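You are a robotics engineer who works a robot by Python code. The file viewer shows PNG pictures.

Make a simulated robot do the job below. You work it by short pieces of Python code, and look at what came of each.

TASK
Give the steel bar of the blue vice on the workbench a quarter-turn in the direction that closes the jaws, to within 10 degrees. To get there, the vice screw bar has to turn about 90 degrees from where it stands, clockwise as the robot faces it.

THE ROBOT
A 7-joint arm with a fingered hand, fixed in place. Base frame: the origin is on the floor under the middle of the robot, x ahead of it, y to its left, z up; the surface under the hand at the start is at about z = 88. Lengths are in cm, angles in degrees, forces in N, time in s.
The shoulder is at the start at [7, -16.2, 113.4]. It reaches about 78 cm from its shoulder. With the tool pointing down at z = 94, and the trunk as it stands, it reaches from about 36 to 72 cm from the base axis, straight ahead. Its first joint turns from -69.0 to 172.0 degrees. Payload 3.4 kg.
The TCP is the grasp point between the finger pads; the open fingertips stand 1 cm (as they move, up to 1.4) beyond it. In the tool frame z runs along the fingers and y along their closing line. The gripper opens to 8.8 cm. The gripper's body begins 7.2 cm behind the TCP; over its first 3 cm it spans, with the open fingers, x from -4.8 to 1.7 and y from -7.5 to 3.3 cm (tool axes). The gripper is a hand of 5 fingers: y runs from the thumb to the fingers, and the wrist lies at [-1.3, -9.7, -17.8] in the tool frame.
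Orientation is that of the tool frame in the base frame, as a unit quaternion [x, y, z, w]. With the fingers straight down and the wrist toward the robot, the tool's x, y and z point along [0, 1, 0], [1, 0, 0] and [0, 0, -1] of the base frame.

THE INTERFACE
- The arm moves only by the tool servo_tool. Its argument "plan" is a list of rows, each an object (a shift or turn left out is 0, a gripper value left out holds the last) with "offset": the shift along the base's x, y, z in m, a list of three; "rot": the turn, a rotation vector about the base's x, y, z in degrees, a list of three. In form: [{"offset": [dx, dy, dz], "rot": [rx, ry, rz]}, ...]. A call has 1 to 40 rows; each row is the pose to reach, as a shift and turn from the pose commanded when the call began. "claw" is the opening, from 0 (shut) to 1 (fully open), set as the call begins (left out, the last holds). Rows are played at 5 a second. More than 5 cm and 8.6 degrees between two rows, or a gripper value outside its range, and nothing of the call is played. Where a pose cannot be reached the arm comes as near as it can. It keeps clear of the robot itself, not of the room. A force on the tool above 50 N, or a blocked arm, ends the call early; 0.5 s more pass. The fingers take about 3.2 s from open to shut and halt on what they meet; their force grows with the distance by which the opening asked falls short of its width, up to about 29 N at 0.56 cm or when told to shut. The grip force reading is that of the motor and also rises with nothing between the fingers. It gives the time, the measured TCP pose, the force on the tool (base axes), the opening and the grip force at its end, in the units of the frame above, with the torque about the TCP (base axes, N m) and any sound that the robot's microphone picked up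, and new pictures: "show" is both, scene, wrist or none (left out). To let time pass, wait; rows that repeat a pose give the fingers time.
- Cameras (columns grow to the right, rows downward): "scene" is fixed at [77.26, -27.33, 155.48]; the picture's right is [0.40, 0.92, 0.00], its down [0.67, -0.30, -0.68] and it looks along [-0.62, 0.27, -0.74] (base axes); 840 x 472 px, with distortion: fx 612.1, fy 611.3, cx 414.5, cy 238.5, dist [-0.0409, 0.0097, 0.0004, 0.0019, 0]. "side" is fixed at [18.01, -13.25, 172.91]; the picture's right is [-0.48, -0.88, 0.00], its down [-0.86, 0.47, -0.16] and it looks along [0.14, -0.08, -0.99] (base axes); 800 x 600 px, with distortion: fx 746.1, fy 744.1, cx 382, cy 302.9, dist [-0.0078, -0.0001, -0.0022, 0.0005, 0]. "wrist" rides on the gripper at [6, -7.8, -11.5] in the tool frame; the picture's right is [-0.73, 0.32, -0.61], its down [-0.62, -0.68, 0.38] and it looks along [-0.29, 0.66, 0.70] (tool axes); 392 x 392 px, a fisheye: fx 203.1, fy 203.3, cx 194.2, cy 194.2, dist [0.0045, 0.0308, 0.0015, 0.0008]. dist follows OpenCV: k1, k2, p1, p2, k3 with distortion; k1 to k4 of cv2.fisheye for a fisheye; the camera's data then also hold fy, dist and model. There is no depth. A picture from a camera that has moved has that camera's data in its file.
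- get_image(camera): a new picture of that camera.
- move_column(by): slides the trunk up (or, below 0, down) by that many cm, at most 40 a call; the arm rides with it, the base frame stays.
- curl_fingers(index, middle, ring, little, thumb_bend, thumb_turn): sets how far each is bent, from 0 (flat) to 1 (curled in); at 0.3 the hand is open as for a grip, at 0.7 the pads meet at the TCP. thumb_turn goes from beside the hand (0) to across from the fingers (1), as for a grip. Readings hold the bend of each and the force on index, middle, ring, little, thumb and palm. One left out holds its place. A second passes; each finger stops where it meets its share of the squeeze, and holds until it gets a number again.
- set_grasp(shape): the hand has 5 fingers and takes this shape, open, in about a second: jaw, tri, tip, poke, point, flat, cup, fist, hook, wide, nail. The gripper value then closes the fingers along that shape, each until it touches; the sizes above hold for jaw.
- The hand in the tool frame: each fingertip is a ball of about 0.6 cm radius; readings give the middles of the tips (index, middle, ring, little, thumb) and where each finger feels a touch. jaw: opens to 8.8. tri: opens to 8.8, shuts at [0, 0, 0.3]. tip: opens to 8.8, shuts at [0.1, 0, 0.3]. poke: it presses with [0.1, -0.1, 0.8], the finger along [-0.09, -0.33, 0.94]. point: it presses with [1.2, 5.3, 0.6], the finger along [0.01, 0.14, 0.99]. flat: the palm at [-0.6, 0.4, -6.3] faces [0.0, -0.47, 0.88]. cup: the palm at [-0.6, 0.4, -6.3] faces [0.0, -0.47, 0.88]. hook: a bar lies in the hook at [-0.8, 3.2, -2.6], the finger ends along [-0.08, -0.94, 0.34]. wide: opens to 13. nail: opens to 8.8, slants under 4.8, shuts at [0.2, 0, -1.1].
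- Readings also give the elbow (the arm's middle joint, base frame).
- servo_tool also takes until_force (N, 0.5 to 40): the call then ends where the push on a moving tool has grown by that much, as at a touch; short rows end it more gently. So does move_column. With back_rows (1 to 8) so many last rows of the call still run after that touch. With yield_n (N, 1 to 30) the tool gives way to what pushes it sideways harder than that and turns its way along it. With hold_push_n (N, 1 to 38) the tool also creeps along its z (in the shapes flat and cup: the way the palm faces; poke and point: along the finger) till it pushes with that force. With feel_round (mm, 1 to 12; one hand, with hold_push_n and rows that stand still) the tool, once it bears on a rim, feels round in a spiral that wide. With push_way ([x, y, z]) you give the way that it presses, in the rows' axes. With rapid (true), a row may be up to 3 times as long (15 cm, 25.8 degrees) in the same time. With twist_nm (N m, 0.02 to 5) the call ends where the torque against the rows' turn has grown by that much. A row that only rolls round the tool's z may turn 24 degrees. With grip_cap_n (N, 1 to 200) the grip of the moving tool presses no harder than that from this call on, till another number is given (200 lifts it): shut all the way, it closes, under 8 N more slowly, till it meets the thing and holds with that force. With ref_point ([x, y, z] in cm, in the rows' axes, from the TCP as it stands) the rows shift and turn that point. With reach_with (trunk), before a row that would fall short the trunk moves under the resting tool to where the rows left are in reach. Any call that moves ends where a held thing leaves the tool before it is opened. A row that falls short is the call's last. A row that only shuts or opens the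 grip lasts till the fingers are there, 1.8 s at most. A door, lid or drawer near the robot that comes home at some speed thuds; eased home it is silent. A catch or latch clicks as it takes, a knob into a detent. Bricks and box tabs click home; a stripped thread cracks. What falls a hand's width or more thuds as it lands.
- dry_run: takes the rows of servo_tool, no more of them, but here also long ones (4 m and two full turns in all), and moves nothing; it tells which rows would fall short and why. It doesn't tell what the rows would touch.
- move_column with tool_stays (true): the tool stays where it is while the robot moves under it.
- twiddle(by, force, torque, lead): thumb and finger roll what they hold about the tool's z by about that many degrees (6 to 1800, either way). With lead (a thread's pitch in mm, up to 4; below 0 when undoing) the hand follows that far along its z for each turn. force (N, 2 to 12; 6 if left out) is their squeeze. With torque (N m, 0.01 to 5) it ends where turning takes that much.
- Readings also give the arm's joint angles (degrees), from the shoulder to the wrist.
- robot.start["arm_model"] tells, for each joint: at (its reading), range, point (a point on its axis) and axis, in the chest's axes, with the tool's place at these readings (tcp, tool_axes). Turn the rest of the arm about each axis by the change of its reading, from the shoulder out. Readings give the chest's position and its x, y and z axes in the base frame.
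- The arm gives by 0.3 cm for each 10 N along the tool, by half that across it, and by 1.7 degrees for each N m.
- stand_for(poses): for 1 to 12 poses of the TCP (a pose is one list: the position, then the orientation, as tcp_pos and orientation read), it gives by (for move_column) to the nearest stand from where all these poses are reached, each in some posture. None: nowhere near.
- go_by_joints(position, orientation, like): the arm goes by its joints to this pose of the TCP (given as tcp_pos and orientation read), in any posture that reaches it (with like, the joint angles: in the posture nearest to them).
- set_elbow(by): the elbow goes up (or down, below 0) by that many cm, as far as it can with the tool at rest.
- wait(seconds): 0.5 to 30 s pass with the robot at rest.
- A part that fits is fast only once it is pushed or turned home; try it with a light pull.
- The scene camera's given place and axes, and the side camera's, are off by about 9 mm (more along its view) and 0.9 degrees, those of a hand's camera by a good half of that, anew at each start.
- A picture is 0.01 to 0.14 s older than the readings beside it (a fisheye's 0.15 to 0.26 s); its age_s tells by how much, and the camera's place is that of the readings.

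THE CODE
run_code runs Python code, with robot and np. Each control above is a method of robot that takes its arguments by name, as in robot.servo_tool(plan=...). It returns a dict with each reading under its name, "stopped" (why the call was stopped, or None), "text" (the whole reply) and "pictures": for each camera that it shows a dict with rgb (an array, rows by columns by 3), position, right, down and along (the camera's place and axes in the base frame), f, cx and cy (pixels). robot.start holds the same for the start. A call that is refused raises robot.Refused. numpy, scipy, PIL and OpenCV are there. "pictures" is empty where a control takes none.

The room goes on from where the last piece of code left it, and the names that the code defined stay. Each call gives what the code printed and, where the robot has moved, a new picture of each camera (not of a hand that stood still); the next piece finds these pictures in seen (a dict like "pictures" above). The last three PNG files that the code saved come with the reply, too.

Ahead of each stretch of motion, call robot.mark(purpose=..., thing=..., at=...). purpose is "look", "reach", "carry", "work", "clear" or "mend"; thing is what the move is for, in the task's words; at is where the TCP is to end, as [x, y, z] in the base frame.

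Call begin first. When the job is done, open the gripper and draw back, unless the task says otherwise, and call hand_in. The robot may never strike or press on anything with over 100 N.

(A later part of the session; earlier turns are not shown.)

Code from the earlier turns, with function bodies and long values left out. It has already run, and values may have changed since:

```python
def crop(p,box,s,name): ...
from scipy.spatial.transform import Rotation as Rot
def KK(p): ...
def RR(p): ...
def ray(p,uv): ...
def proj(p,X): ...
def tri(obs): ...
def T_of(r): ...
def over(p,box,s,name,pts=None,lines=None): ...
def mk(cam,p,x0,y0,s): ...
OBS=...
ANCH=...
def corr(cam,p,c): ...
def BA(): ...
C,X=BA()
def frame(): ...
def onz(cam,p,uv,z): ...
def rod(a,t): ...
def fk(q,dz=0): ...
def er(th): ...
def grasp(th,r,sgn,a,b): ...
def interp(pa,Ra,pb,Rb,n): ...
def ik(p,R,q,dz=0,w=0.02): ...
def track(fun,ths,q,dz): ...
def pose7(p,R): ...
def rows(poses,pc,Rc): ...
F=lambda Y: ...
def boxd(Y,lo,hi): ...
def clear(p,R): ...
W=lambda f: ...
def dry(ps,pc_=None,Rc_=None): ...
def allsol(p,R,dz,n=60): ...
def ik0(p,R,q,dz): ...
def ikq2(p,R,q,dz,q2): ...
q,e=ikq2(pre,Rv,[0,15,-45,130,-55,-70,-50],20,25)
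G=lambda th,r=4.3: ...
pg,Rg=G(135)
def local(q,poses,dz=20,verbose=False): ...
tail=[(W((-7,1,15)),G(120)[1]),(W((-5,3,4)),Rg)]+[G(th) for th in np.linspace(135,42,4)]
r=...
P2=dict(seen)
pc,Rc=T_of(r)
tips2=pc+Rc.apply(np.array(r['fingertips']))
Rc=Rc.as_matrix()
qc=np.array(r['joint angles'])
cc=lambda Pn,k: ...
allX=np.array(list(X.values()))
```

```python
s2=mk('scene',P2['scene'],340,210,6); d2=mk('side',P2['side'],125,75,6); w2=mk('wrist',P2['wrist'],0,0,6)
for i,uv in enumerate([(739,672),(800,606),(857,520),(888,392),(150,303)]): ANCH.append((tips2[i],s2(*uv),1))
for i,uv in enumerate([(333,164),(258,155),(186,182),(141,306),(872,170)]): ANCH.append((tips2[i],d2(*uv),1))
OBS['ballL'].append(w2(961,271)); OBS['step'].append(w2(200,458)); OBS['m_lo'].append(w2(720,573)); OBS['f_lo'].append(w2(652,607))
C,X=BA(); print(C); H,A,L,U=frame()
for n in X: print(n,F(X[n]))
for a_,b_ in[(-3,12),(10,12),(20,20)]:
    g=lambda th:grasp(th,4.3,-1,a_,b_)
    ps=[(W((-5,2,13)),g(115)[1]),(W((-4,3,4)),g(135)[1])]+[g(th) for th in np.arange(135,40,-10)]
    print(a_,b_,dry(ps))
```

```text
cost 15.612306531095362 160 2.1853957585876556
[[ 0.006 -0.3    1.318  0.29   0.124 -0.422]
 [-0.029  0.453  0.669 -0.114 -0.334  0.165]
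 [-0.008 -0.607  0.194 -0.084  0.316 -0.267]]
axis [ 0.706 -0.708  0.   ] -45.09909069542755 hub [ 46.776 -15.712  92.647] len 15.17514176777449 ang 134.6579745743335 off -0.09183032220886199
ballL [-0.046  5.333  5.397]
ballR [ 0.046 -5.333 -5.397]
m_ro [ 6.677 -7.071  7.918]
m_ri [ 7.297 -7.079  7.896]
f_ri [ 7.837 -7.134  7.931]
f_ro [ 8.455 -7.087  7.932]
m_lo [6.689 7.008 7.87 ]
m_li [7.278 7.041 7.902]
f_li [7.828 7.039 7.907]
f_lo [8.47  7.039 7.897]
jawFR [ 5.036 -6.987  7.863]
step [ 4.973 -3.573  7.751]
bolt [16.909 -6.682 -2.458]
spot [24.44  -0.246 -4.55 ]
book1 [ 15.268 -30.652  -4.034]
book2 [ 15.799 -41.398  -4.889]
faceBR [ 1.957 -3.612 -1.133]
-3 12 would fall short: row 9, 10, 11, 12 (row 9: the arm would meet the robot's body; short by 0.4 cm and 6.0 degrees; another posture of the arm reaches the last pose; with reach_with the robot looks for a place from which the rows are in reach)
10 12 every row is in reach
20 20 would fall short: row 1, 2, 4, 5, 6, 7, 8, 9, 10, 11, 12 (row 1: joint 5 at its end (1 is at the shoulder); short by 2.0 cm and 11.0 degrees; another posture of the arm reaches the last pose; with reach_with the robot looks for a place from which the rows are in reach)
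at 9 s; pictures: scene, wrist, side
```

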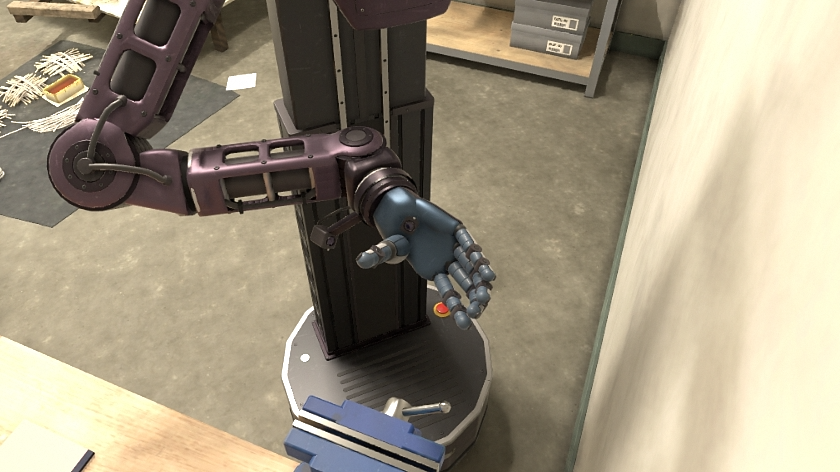

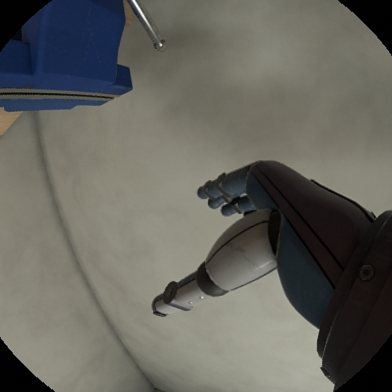

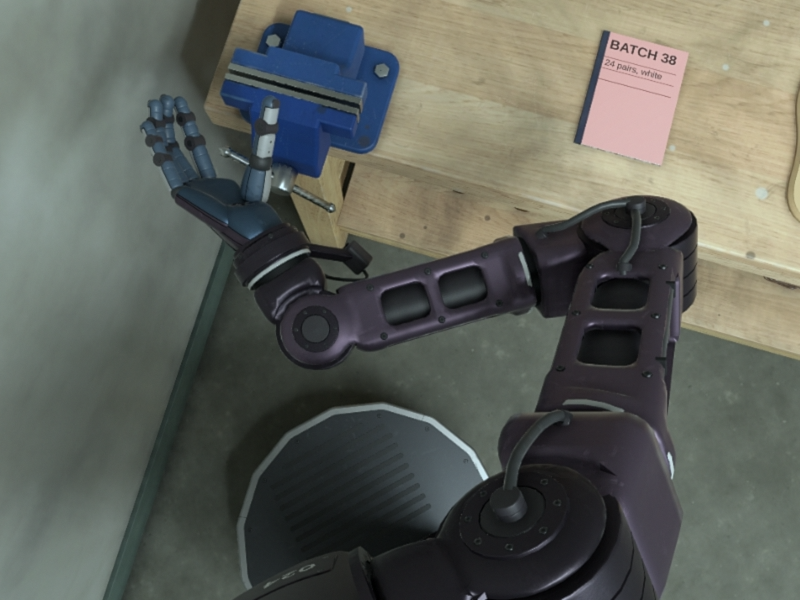

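```python
for a_ in(0,5,10,15):
  for b_ in(0,6,12,20):
    g=lambda th:grasp(th,4.3,-1,a_,b_)
    ps=[(W((-5,2,13)),g(115)[1]),(W((-4,3,4)),g(135)[1])]+[g(th) for th in np.arange(135,34,-5)]
    print(a_,b_,dry(ps)[:170])
g=lambda th:grasp(th,4.3,-1,10,12)
ps=[(W((-5,2,13)),g(115)[1]),(W((-4,3,4)),g(135)[1])]+[g(th) for th in np.arange(135,34,-5)]
local(qc,ps,verbose=True)
```

```text
0 0 would fall short: row 12, 13, 14, 15, 16, 17, 18, 19, 20, 21, 22, 23 (row 12: joint 7 at its end (1 is at the shoulder); short by 0.4 cm and 5.0 degrees; another posture 
0 6 would fall short: row 13, 14, 15, 16, 17, 18, 19, 20, 21, 22, 23 (row 13: joint 7 at its end (1 is at the shoulder); short by 0.2 cm and 3.0 degrees; another posture of t
0 12 would fall short: row 15, 16, 17, 18, 19, 20, 21, 22, 23 (row 15: the arm would meet the robot's body; short by 0.3 cm and 5.0 degrees; another posture of the arm reaches
0 20 would fall short: row 18, 22, 23 (row 18: the arm would meet the robot's body; short by 0.3 cm and 4.0 degrees; another posture of the arm reaches the last pose; with rea
5 0 would fall short: row 12, 13, 14, 15, 16, 17, 18, 19, 20, 21, 22, 23 (row 12: the arm would meet the robot's body; short by 0.3 cm and 4.0 degrees; another posture of the
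5 6 would fall short: row 17, 18, 19, 20, 21, 22, 23 (row 17: the arm would meet the robot's body; short by 0.5 cm and 6.0 degrees; another posture of the arm reaches the las
5 12 would fall short: row 21, 22, 23 (row 21: the arm would meet the robot's body; short by 0.5 cm and 7.0 degrees; another posture of the arm reaches the last pose; with rea
5 20 every row is in reach
10 0 would fall short: row 14, 20, 21, 22, 23 (row 14: the arm would meet the robot's body; short by 0.3 cm and 4.0 degrees; another posture of the arm reaches the last pose; 
10 6 would fall short: row 22, 23 (row 22: the arm would meet the robot's body; short by 0.5 cm and 6.0 degrees; another posture of the arm reaches the last pose; with reach_w
10 12 every row is in reach
10 20 every row is in reach
15 0 every row is in reach
15 6 every row is in reach
15 12 every row is in reach
15 20 would fall short: row 6, 7, 8, 9, 10, 11, 12, 13, 14, 15, 16, 17, 18, 19, 20, 21, 22, 23 (row 6: joint 5 at its end (1 is at the shoulder); short by 0.4 cm and 5.0 degree
     [-5.  2. 13.] [  8.  21. -43. 132. 154.  81. 128.] 0.0 [ 13. -26. 105.]
     [-4.  3.  4.] [  9.  15. -43. 112. 154.  81. 118.] 0.0 [ 14. -22. 104.]
     [0. 3. 3.] [ 11.  18. -40. 107. 159.  76. 118.] 0.0 [ 15. -24. 104.]
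     [0.  2.8 3.3] [  9.  19. -39. 109. 158.  71. 121.] 0.0 [ 14. -25. 104.]
     [0.  2.5 3.5] [  7.  20. -38. 111. 156.  67. 125.] 0.0 [ 13. -25. 104.]
     [0.  2.2 3.7] [  4.  21. -36. 112. 154.  62. 129.] 0.0 [ 11. -26. 104.]
     [-0.   1.8  3.9] [  2.  22. -35. 113. 152.  57. 133.] 0.0 [ 10. -26. 104.]
     [0.  1.5 4. ] [ -1.  22. -33. 113. 149.  51. 137.] 0.0 [  9. -27. 104.]
     [0.  1.1 4.2] [ -4.  22. -31. 113. 146.  45. 142.] 0.0 [  7. -27. 104.]
     [-0.   0.7  4.2] [ -7.  21. -28. 112. 141.  39. 148.] 0.0 [  6. -26. 104.]
     [0.  0.4 4.3] [-10.  19. -24. 111. 136.  32. 153.] 0.0 [  5. -25. 104.]
     [0.  0.  4.3] [-13.  16. -20. 110. 130.  24. 159.] 0.0 [  3. -24. 104.]
     [-0.  -0.4  4.3] [-16.  10. -13. 108. 124.  14. 164.] 0.0 [  1. -21. 103.]
     [ 0.  -0.7  4.2] [-18.   1.  -4. 106. 121.   1. 163.] 0.0 [  0. -17. 103.]
     [-0.  -1.1  4.2] [-18.  -6.   3. 104. 124. -10. 159.] 0.0 [  0. -13. 103.]
     [-0.  -1.5  4. ] [-18. -10.   9. 101. 128. -19. 156.] 0.0 [  0. -11. 103.]
     [ 0.  -1.8  3.9] [-17. -13.  13.  98. 132. -26. 154.] 0.0 [  1. -10. 104.]
     [-0.  -2.2  3.7] [-16. -14.  16.  95. 135. -33. 152.] 0.0 [  1.  -9. 104.]
     [-0.  -2.5  3.5] [-14. -15.  18.  91. 139. -39. 151.] 0.0 [  2.  -9. 104.]
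     [-0.  -2.8  3.3] [-13. -16.  20.  87. 143. -45. 151.] 0.0 [  3.  -9. 104.]
     [ 0. -3.  3.] [-11. -16.  22.  82. 146. -51. 151.] 0.0 [  4.  -9. 104.]
     [-0.  -3.3  2.8] [-10. -16.  23.  78. 149. -56. 151.] 0.0 [  5.  -9. 103.]
     [-0.  -3.5  2.5] [ -8. -16.  24.  73. 153. -62. 151.] 0.0 [  6.  -9. 103.]
at 9 s; pictures: scene, wrist, side
```

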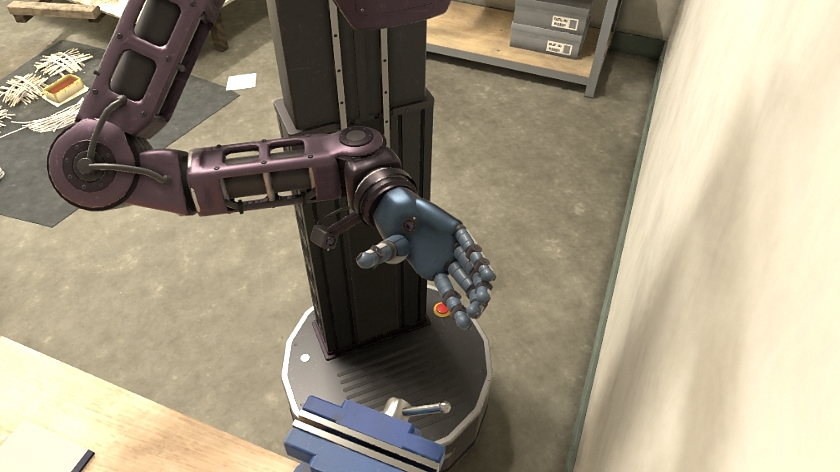

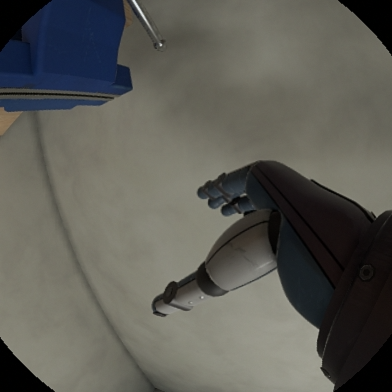

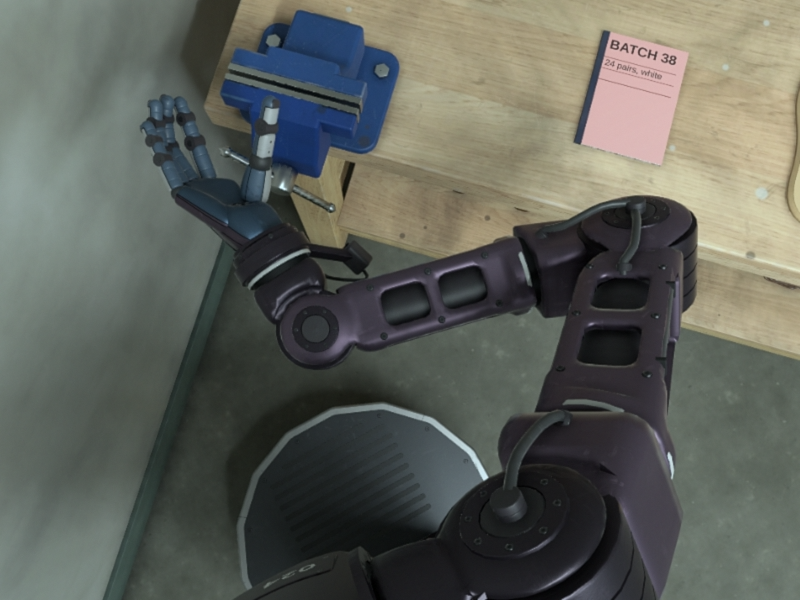

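```python
from scipy.spatial.transform import Slerp
G=lambda th,r=4.4:grasp(th,r,-1,12,12)
pg,Rg=G(135); pre=pg-4.5*A; mid=W((-5,2.5,13))
sl=Slerp([0,1],Rot.from_matrix([Rc,Rg])); ps=[]
for u in np.linspace(0,1,13)[1:]:
    s=u*u*(3-2*u); ps.append(((1-s)**2*pc+2*s*(1-s)*mid+s*s*pre,sl(s).as_matrix()))
d=dry(ps+[G(th) for th in np.arange(135,34,-5)]); print(d)
print(np.min([clear(*x) for x in ps],axis=0))
if d.startswith('every'):
    robot.mark(purpose='reach',thing='steel bar of the blue vice',at=pg.tolist())
    r=robot.servo_tool(plan=rows(ps,pc,Rc),claw=0.45); print(r['text']); print(F(r['tcp_pos'])); cmd=ps[-1]
```

```text
every row is in reach
[ 2.3    5.421 13.955 15.124]
clock: 11.9
tcp_pos: [45.64, -10.21, 95.89]
orientation: [-0.008, 0.803, -0.427, 0.416]
force: [0.1, 0.3, 0.9]
ft_torque: [0.02, 0.01, -0.01]
opening: 3.96
grip_force: 0.1
shape: jaw
bend: [0.52, 0.52, 0.52, 0.52, 0.52, 1.0]
finger forces: [0.0, 0.0, 0.1, 0.0, 0.0, 0.0]
fingertips: [[0.49, 2.58, 0.37], [-0.92, 2.57, 0.24], [-2.31, 2.69, 0.04], [-3.6, 2.84, -1.01], [0.07, -2.54, 0.18]]
joint angles: [4.0, 10.5, -37.4, 111.9, 152.4, 76.7, 111.4]
elbow: [11.23, -19.98, 103.07]
joints allow a turn about the tool's z of: [50.0, -20.0]
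trunk travel left (down, up): [-82.0, 12.0]
chest position: [0.01, -0.04, 133.41]
chest axes: [[1.0, 0.0, -0.0001], [0.0, 1.0, 0.0011], [0.0001, -0.0011, 1.0]]
[-4.699  3.079  3.243]
at 12 s; pictures: scene, wrist, side
```

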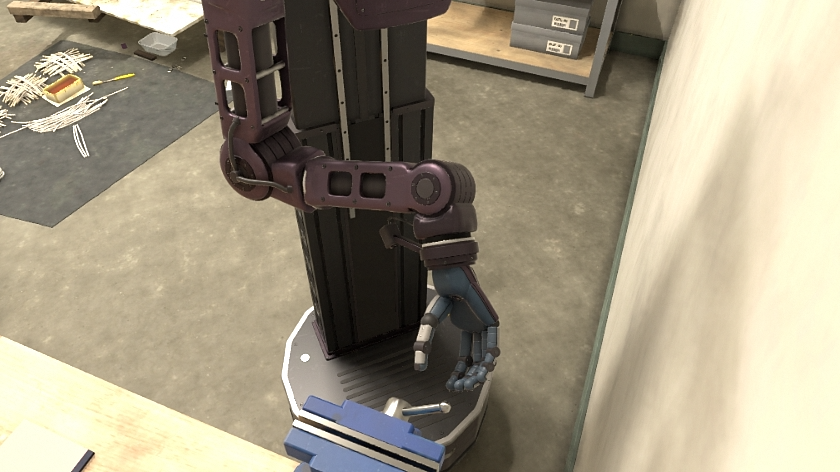

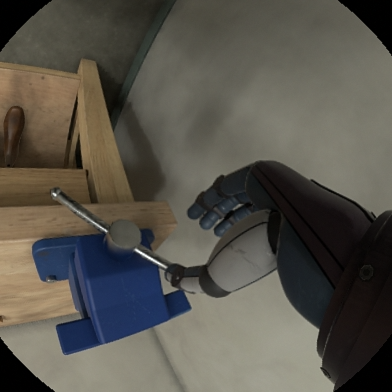

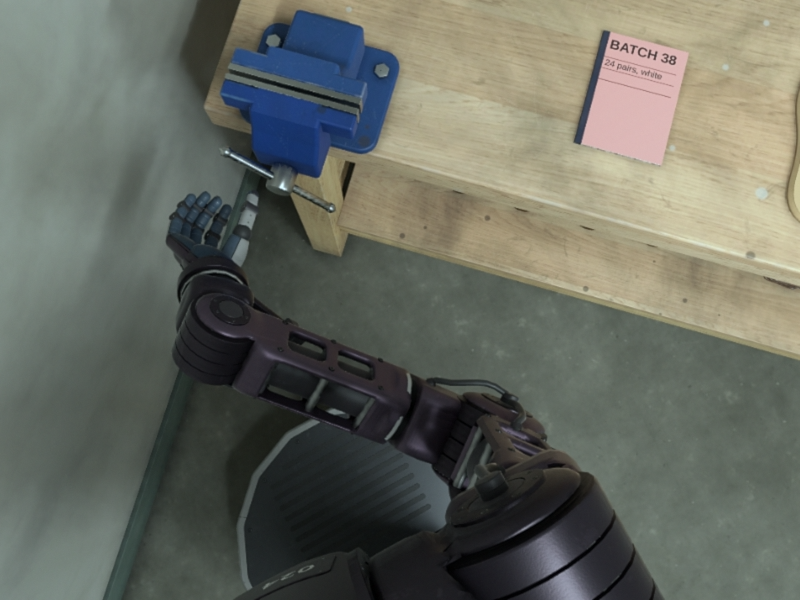

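```python
P3=dict(seen); r3=r; p3,R3=T_of(r); tips3=p3+R3.apply(np.array(r['fingertips']))
allX=np.vstack([list(X.values()),H,tips3])
over(cc(P3,'scene'),(370,320,520,440),7,'a.png',allX)
over(cc(P3,'side'),(160,130,350,250),6,'b.png',allX)
over(cc(P3,'wrist'),(25,175,235,365),6,'c.png',allX)
```

```text
at 12 s; pictures: a.png, b.png, c.png
```

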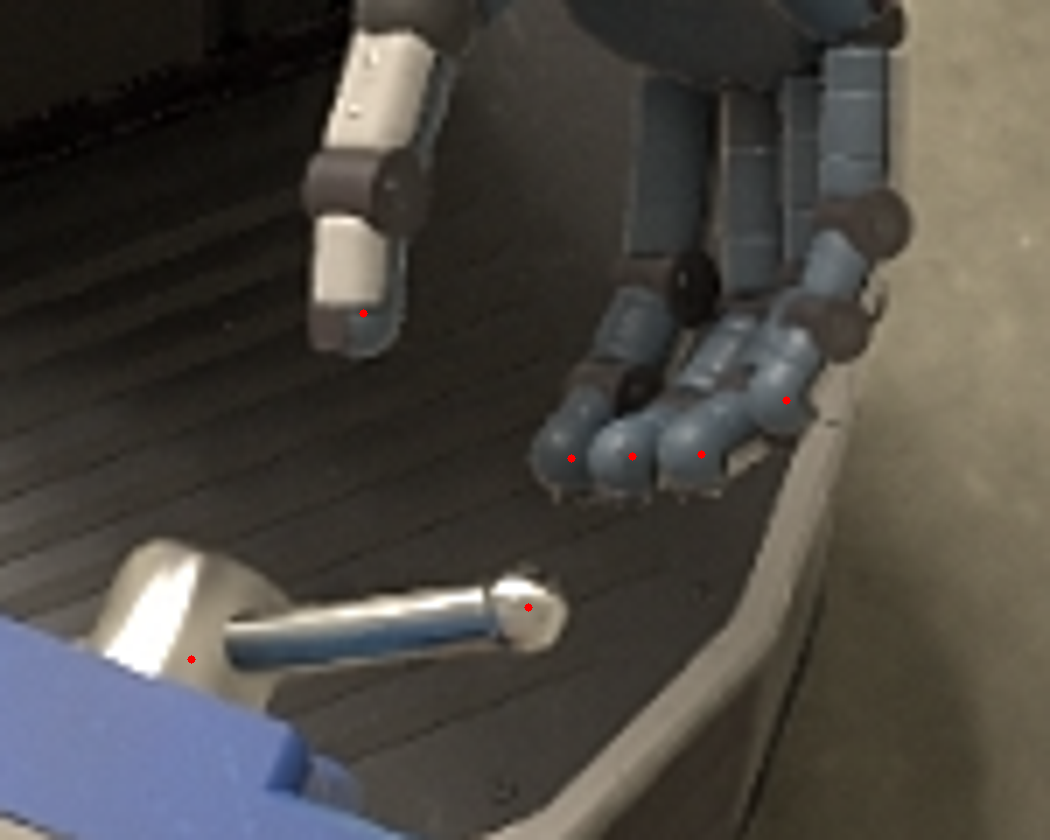

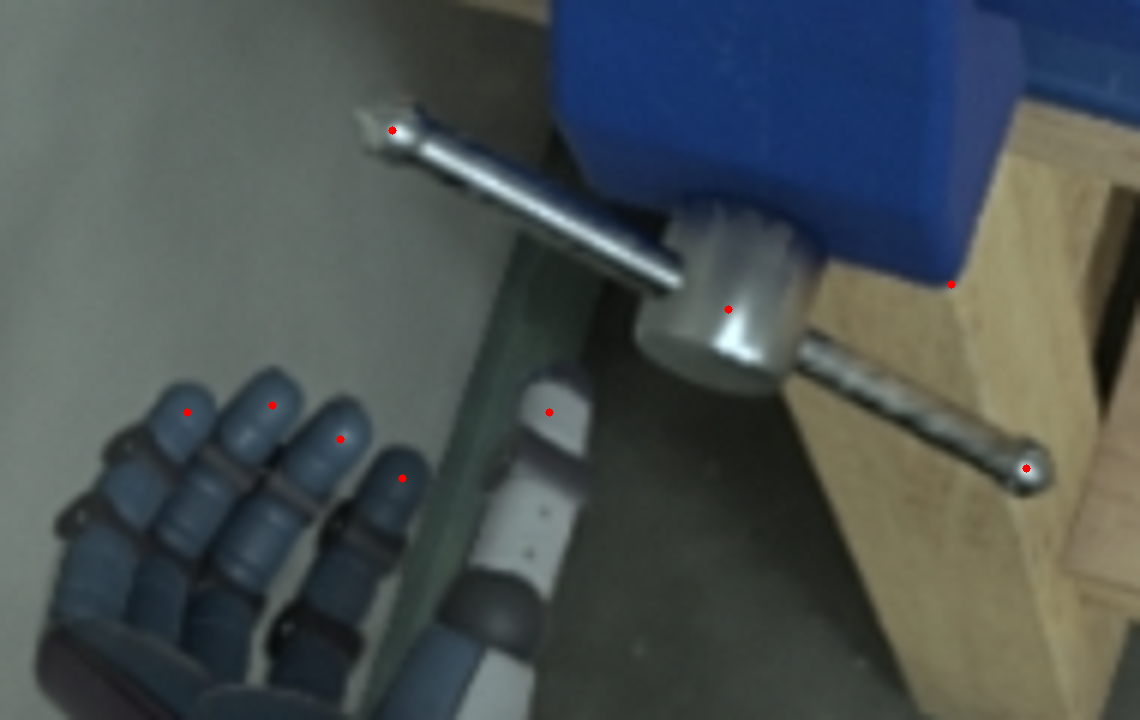

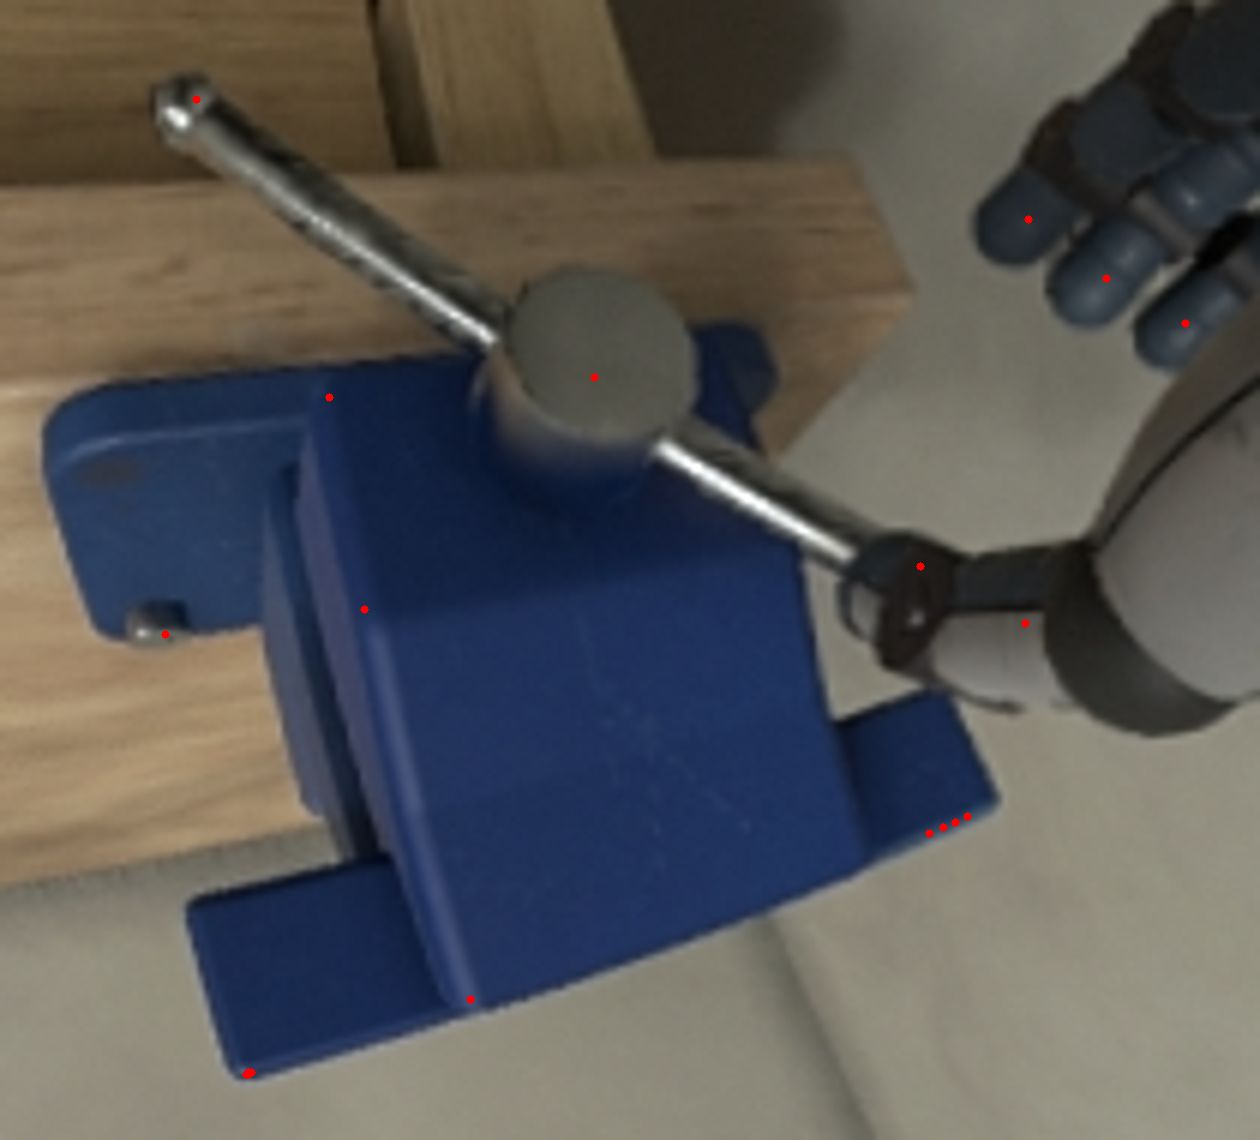

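```python
s3=mk('scene',P3['scene'],370,320,7); d3=mk('side',P3['side'],160,130,6); w3=mk('wrist',P3['wrist'],25,175,6)
for i,uv in enumerate([(565,457),(623,457),(692,456),(779,401),(359,313)]): ANCH.append((tips3[i],s3(*uv),.8))
for i,uv in enumerate([(401,476),(339,433),(271,402),(185,411),(556,404)]): ANCH.append((tips3[i],d3(*uv),.8))
for i,uv in enumerate([(1018,224),(1091,285),(1174,329)]): ANCH.append((tips3[i],w3(*uv),1))
OBS['ballR'].append(w3(188,110)); OBS['step'].append(w3(468,1005)); OBS['jawFR'].append(w3(240,1075)); OBS['bolt'].append(w3(155,638))
OBS['hubF']=[w3(603,355),d3(708,358)]
OBS.pop('faceBR')
C,X=BA(); print(C); H,A,L,U=frame()
for n in X: print(n,F(X[n]))
d=X['ballL']-X['ballR']; TH0=np.degrees(np.arctan2(d@U,-d@L))
print(F(p3),F(cmd[0]))
print(dry([G(th) for th in np.arange(TH0,34,-5)],*cmd))
```

```text
cost 27.668397893552246 194 2.893638730772163
[[-0.119 -0.309  1.163  0.308  0.27  -0.457]
 [-0.008  0.332  0.624 -0.189 -0.306 -0.018]
 [ 0.096 -0.597  0.269  0.078  0.152 -0.435]]
axis [ 0.708 -0.706  0.   ] -44.909034375473794 hub [ 46.74  -15.713  92.751] len 15.073591637125462 ang 135.59294384530045 off -0.046036825344922205
ballL [-0.023  5.384  5.274]
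ballR [ 0.023 -5.384 -5.274]
m_ro [ 6.695 -7.052  7.819]
m_ri [ 7.315 -7.062  7.797]
f_ri [ 7.858 -7.117  7.832]
f_ro [ 8.476 -7.072  7.834]
m_lo [6.725 7.041 7.752]
m_li [7.292 7.052 7.803]
f_li [7.841 7.049 7.808]
f_lo [8.485 7.047 7.797]
jawFR [ 5.053 -6.983  7.769]
step [ 4.982 -3.519  7.671]
bolt [16.86  -6.738 -2.455]
spot [24.353 -0.29  -4.506]
book1 [ 15.223 -30.602  -4.031]
book2 [ 15.944 -41.498  -5.27 ]
hubF [-0.989 -0.034  0.044]
[-4.664  3.121  3.139] [-4.465  3.153  3.008]
every row is in reach
at 12 s; pictures: scene, wrist, side
```

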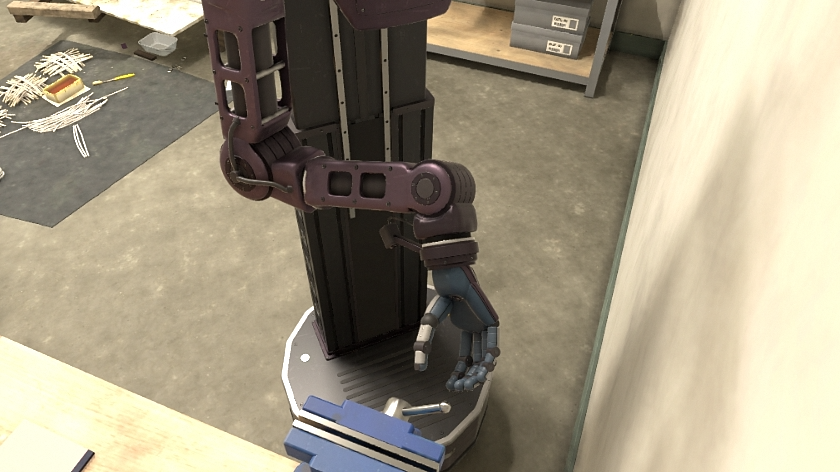

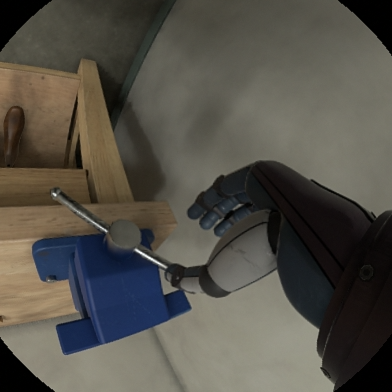

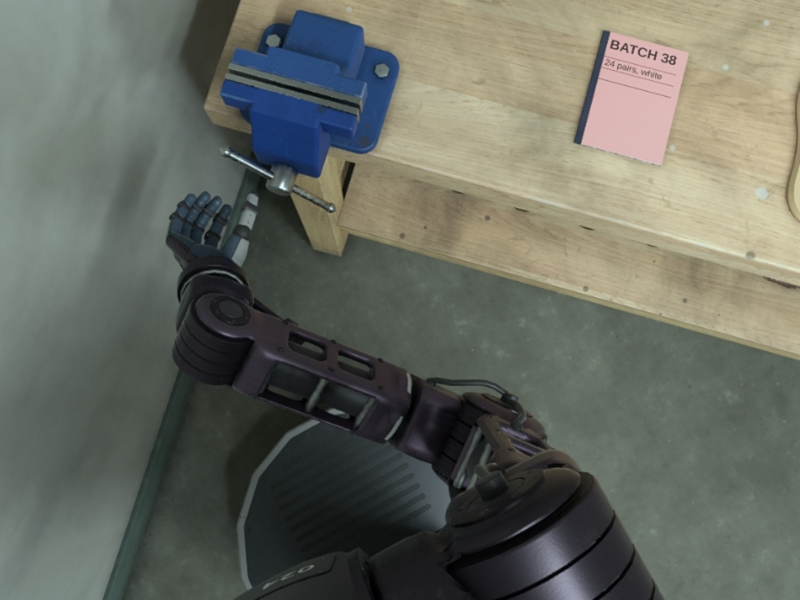

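```python
pg,Rg=G(TH0); R3m=R3.as_matrix()
robot.mark(purpose='reach',thing='steel bar of the blue vice',at=pg.tolist())
r=robot.servo_tool(plan=rows(interp(p3,R3m,pg,Rg,6),p3,R3m),until_force=8); print(r['text']); print(F(r['tcp_pos']),F(pg))
if r['stopped'] is None and np.linalg.norm(np.array(r['tcp_pos'])-pg)<0.4:
    r=robot.servo_tool(plan=[{'offset':[0,0,0]}],claw=0,grip_cap_n=20); print(r['text']); print(F(r['tcp_pos']))
```

```text
clock: 14.1
tcp_pos: [49.14, -13.45, 95.86]
orientation: [-0.009, 0.804, -0.428, 0.411]
force: [-0.6, 0.3, 0.4]
ft_torque: [0.02, 0.0, 0.03]
opening: 3.96
grip_force: 0.1
shape: jaw
bend: [0.52, 0.52, 0.52, 0.52, 0.52, 1.0]
finger forces: [0.0, 0.0, 0.0, 0.1, 0.0, 0.1]
fingertips: [[0.49, 2.58, 0.37], [-0.92, 2.57, 0.24], [-2.31, 2.69, 0.04], [-3.6, 2.84, -1.01], [0.07, -2.54, 0.18]]
joint angles: [7.5, 12.3, -32.0, 107.9, 159.0, 73.3, 107.7]
elbow: [13.4, -21.59, 103.41]
joints allow a turn about the tool's z of: [50.0, -10.0]
trunk travel left (down, up): [-82.0, 12.0]
chest position: [0.05, -0.06, 133.43]
chest axes: [[1.0, 0.0, -0.0004], [0.0, 1.0, 0.0012], [0.0004, -0.0012, 1.0]]
[0.102 3.298 3.109] [0.    3.143 3.079]
clock: 16.4
tcp_pos: [49.46, -13.77, 95.8]
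orientation: [-0.01, 0.803, -0.43, 0.412]
force: [6.0, -3.2, 0.7]
mean force: [1.71, -0.77, 0.11]
ft_torque: [0.02, 0.01, -0.04]
opening: 0.0
grip_force: 20.4
shape: jaw
bend: [0.68, 0.71, 0.72, 0.72, 0.67, 1.0]
finger forces: [13.5, 1.9, 1.6, 2.3, 17.9, 0.0]
fingertips: [[0.56, 0.44, 0.44], [-0.91, 0.3, 0.18], [-2.29, 0.09, 0.08], [-3.59, 0.23, -1.03], [0.01, -0.66, 0.26]]
touch: [[0.72, 0.39, -0.24], [-0.79, 0.11, -0.34], [-2.3, 0.21, -0.56], [-3.35, -0.01, -1.12], [0.04, -0.49, -0.34]]
joint angles: [7.7, 12.4, -31.8, 107.8, 159.1, 73.3, 107.6]
elbow: [13.5, -21.38, 103.49]
joints allow a turn about the tool's z of: [50.0, -10.0]
trunk travel left (down, up): [-82.0, 12.0]
chest position: [0.22, -0.24, 133.4]
chest axes: [[1.0, -0.0002, -0.0016], [0.0002, 1.0, 0.0019], [0.0016, -0.0019, 1.0]]
[0.555 3.297 3.049]
at 16 s; pictures: scene, wrist, side
```

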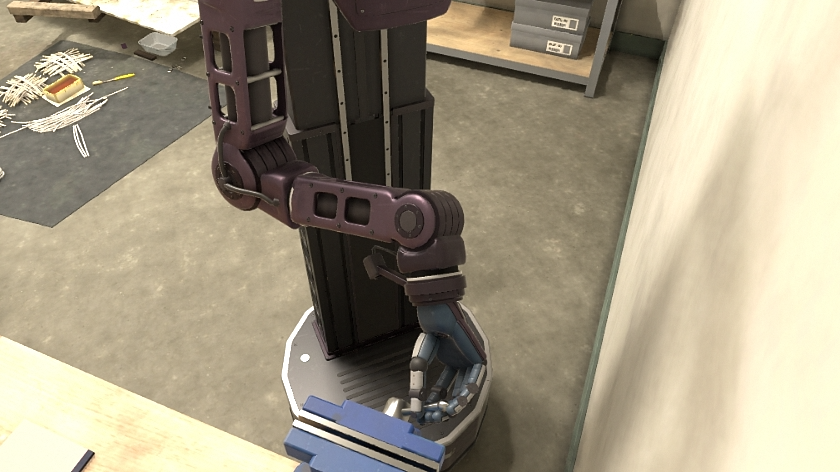

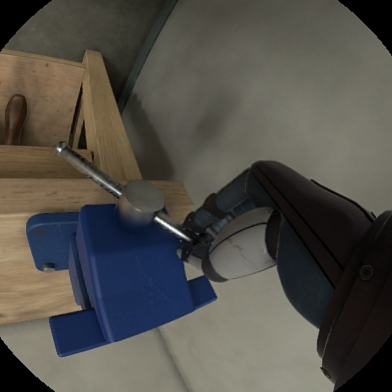

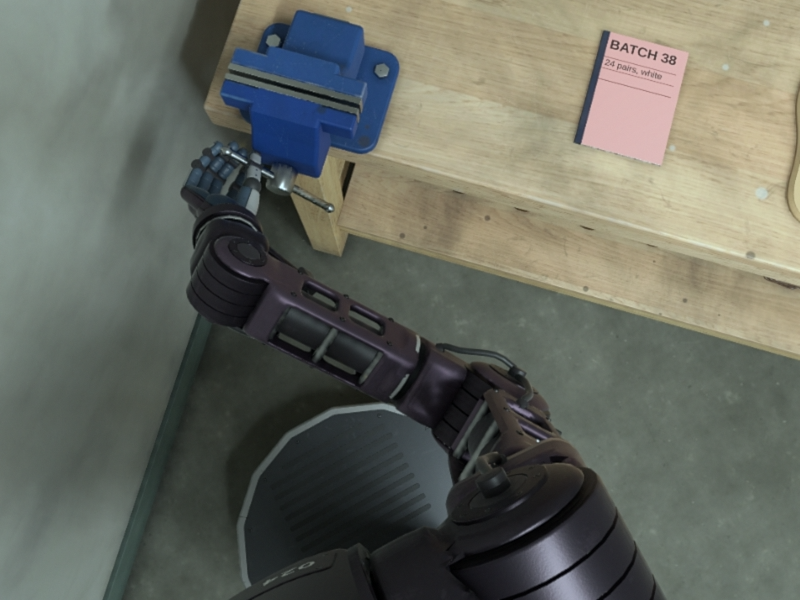

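```python
P4=dict(seen); r4=r; p4,R4=T_of(r); tips4=p4+R4.apply(np.array(r['fingertips']))
print('bar in tool',R4.inv().apply(np.array([H+k*er(TH0) for k in(3.5,4.5,5.5,6.5,7.54)])-p4)); print(F(tips4))
allX=np.vstack([X['ballL'],X['ballR'],H,tips4])
over(cc(P4,'scene'),(370,320,520,450),7,'a.png',allX)
over(cc(P4,'side'),(170,120,350,240),6,'b.png',allX)
over(cc(P4,'wrist'),(40,125,280,305),5,'c.png',allX)
```

```text
bar in tool [[ 1.087 -0.012 -0.348]
 [ 0.109 -0.012 -0.559]
 [-0.869 -0.012 -0.769]
 [-1.846 -0.012 -0.98 ]
 [-2.863 -0.012 -1.198]]
[[0.77  3.186 2.248]
 [0.853 4.164 3.382]
 [1.084 5.026 4.459]
 [0.261 6.08  5.533]
 [0.937 2.835 3.429]]
at 16 s; pictures: a.png, b.png, c.png
```

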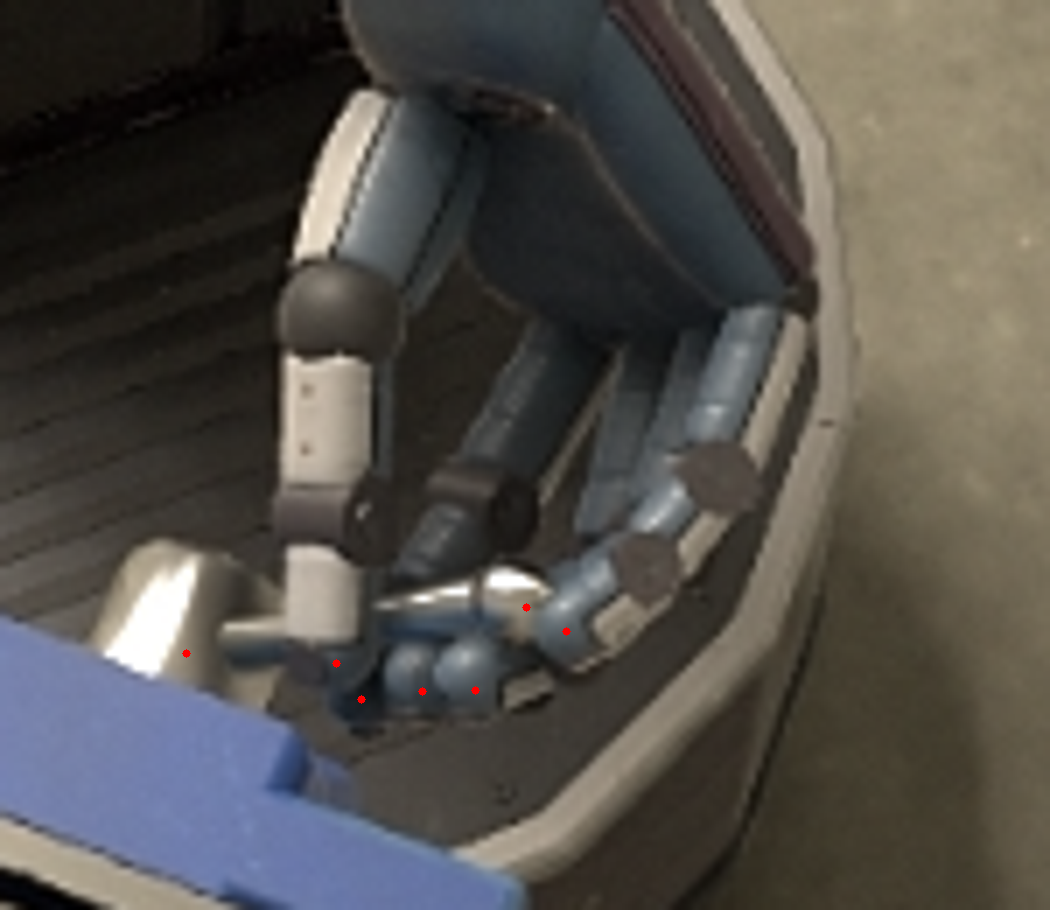

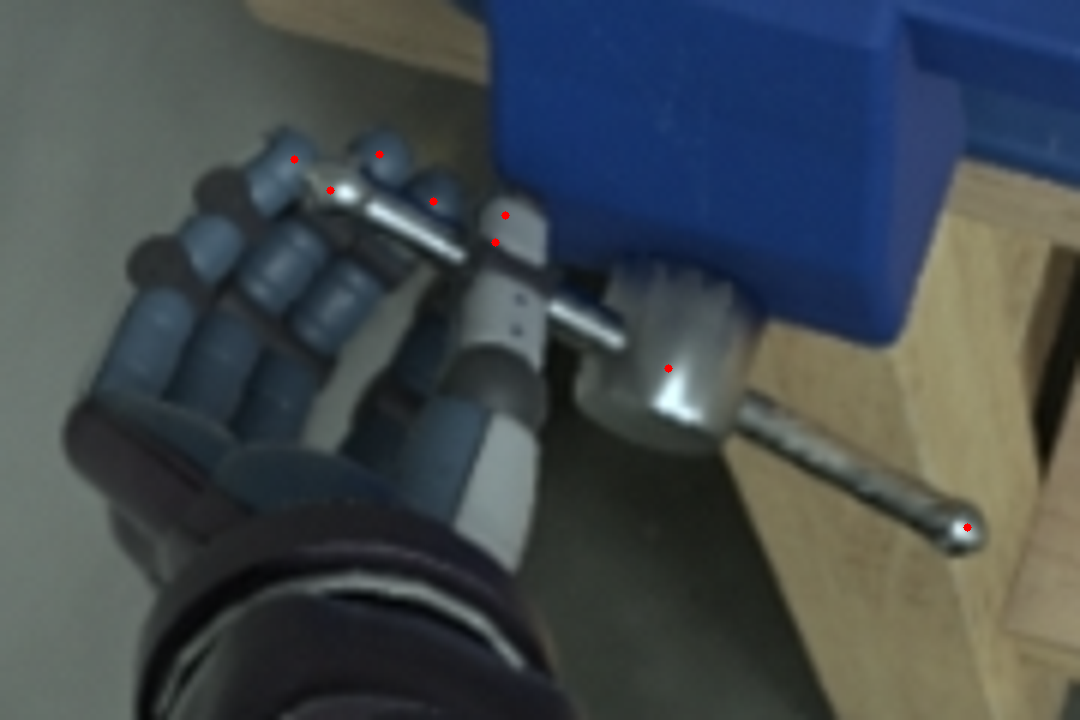

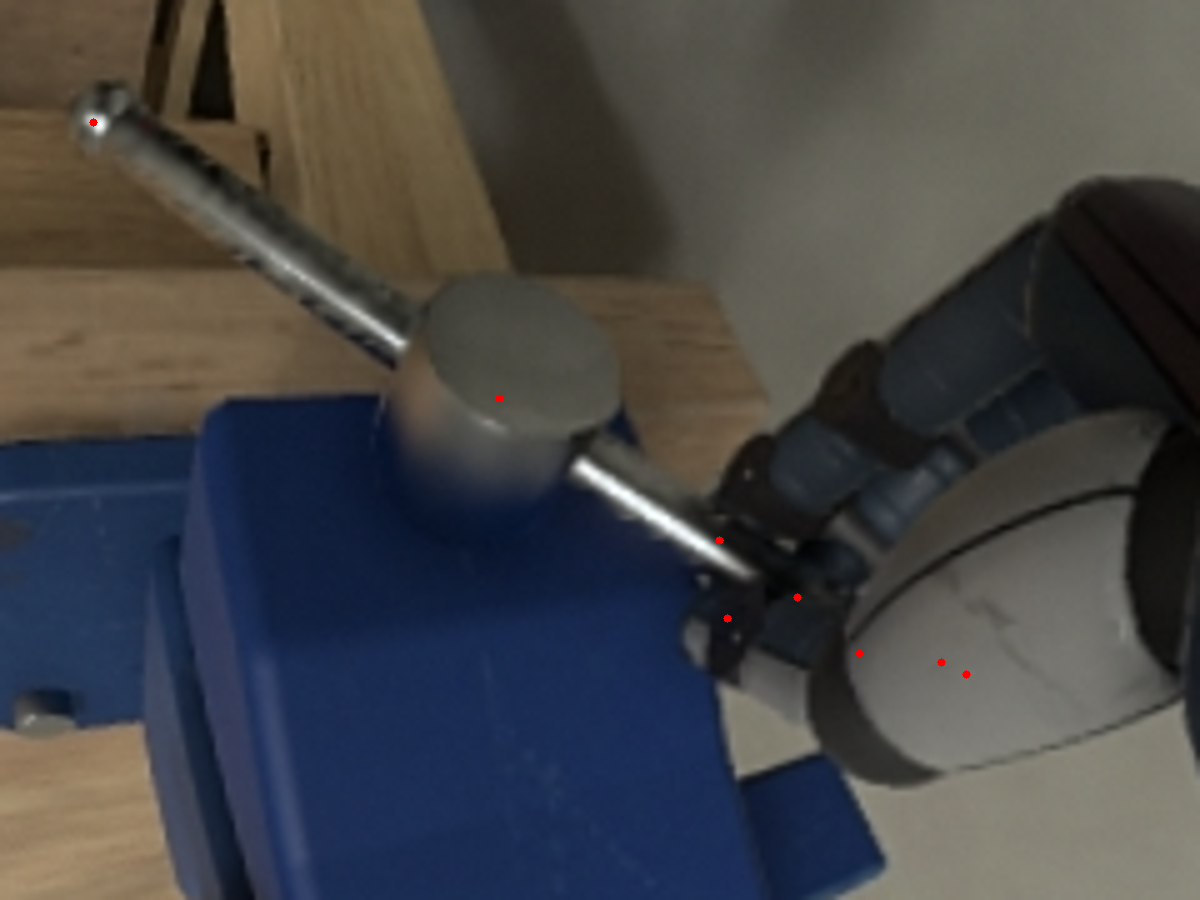

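```python
pk=W((0.1,3.3,3.1)); Rk=R4.as_matrix()
def turn(d): Q=rod(A,np.radians(d)); return H+Q@(pk-H),Q@Rk
v=np.minimum(1,np.minimum(np.arange(1,31)/4,np.arange(30,0,-1)/4)); ds=np.cumsum(v)/v.sum()*90
ps=[turn(d) for d in ds]; print(F(ps[-1][0]))
d=dry(ps,pk,Rk); print(d)
if d.startswith('every'):
    robot.mark(purpose='work',thing='steel bar of the blue vice',at=ps[-1][0].tolist())
    r=robot.servo_tool(plan=rows(ps,pk,Rk),until_force=25); print(r['text']); print(F(r['tcp_pos']))
```

```text
[ 0.1 -3.1  3.3]
every row is in reach
clock: 22.8
tcp_pos: [45.01, -18.37, 95.9]
orientation: [0.414, 0.578, 0.092, 0.698]
force: [8.0, -5.0, 0.4]
ft_torque: [-0.01, 0.06, 0.0]
opening: 0.0
grip_force: 20.1
shape: jaw
bend: [0.69, 0.71, 0.72, 0.71, 0.68, 1.0]
finger forces: [13.6, 0.9, 2.7, 1.3, 16.8, 0.1]
fingertips: [[0.53, 0.44, 0.39], [-0.91, 0.3, 0.18], [-2.29, 0.09, 0.08], [-3.59, 0.4, -1.13], [0.06, -0.75, 0.15]]
touch: [[0.6, 0.56, -0.27], [-0.72, 0.22, -0.26], [-2.29, 0.2, -0.65], [-3.26, 0.21, -1.19], [0.08, -0.47, -0.27]]
joint angles: [-13.7, -5.8, 8.8, 82.6, 164.6, -46.5, 138.7]
elbow: [2.63, -13.44, 102.65]
joints allow a turn about the tool's z of: [10.0, -190.0]
trunk travel left (down, up): [-82.0, 12.0]
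chest position: [0.21, -0.28, 133.4]
chest axes: [[1.0, 0.0, -0.0016], [0.0, 1.0, 0.0023], [0.0016, -0.0023, 1.0]]
[ 0.651 -3.103  3.149]
at 23 s; pictures: scene, wrist, side
```

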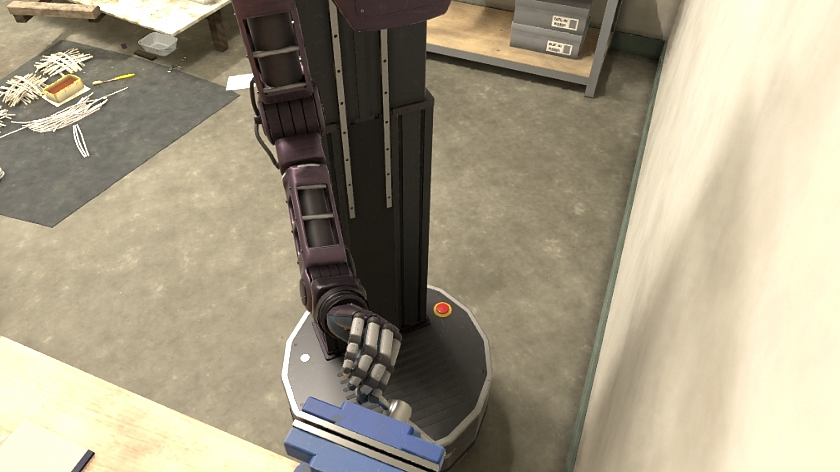

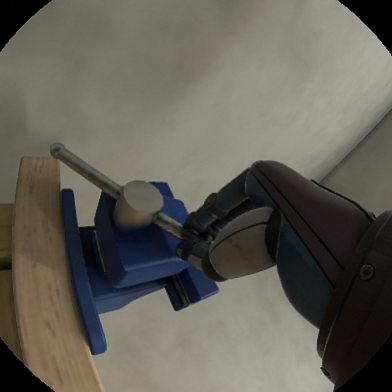

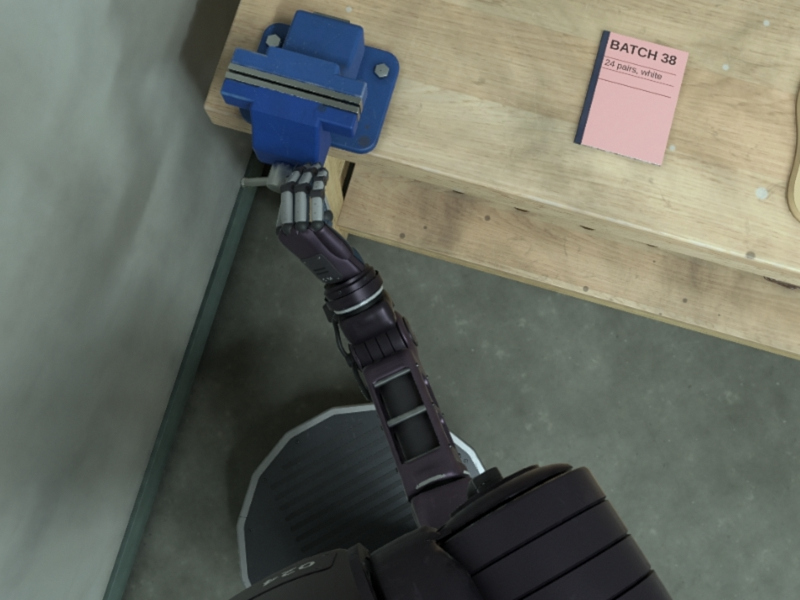

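```python
P5=dict(seen); r5=r; p5,R5=T_of(r); tips5=p5+R5.apply(np.array(r['fingertips'])); print(F(tips5))
def onplane(Pn,k,uv,dep=0):
    o,d=ray(cc(Pn,k),uv); Y=o+d*((H-o)@A+dep)/(d@A); f=F(Y); return f,np.degrees(np.arctan2(f[2],-f[1]))%180,np.hypot(f[1],f[2])
print(onplane(P4,'wrist',(61,148.5)),onplane(P5,'wrist',(57,150),.1))
pts=[H+.1*A+k*er(TH0-90) for k in(-7.54,0,7.54)]
over(cc(P5,'side'),(200,120,380,240),6,'b.png',pts)
over(cc(P5,'wrist'),(40,125,280,305),5,'c.png',pts)
pe,Re=turn(90)
for off in[(-7,0,0),(-7,-1,2),(-8,0,4)]:
    print(off,dry(interp(pe,Re,pe+np.array(off)@np.array([A,L,U]),Re,5),pe,Re))
```

```text
[[ 0.825 -2.336  3.059]
 [ 0.947 -3.434  4.017]
 [ 1.177 -4.51   4.881]
 [ 0.221 -5.491  6.054]
 [ 0.935 -3.546  2.591]]
(array([ 0.   , -5.167, -5.336]), np.float64(134.0786315443059), np.float64(7.427559193409432)) (array([ 0.1  ,  4.888, -5.523]), np.float64(48.490523253837324), np.float64(7.375883014787299))
(-7, 0, 0) would fall short: row 4, 5 (row 4: the arm would meet the robot's body; short by 0.3 cm and 0.0 degrees; another posture of the arm reaches the last pose; with reach_with the robot looks for a place from which the rows are in reach)
(-7, -1, 2) would fall short: row 4, 5 (row 4: the arm would meet the robot's body; short by 1.7 cm and 0.0 degrees; another posture of the arm reaches the last pose; with reach_with the robot looks for a place from which the rows are in reach)
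(-8, 0, 4) would fall short: row 3, 4, 5 (row 3: the arm would meet the robot's body; short by 1.0 cm and 0.0 degrees; another posture of the arm reaches the last pose; with reach_with the robot looks for a place from which the rows are in reach)
at 23 s; pictures: scene, wrist, side, b.png, c.png
```

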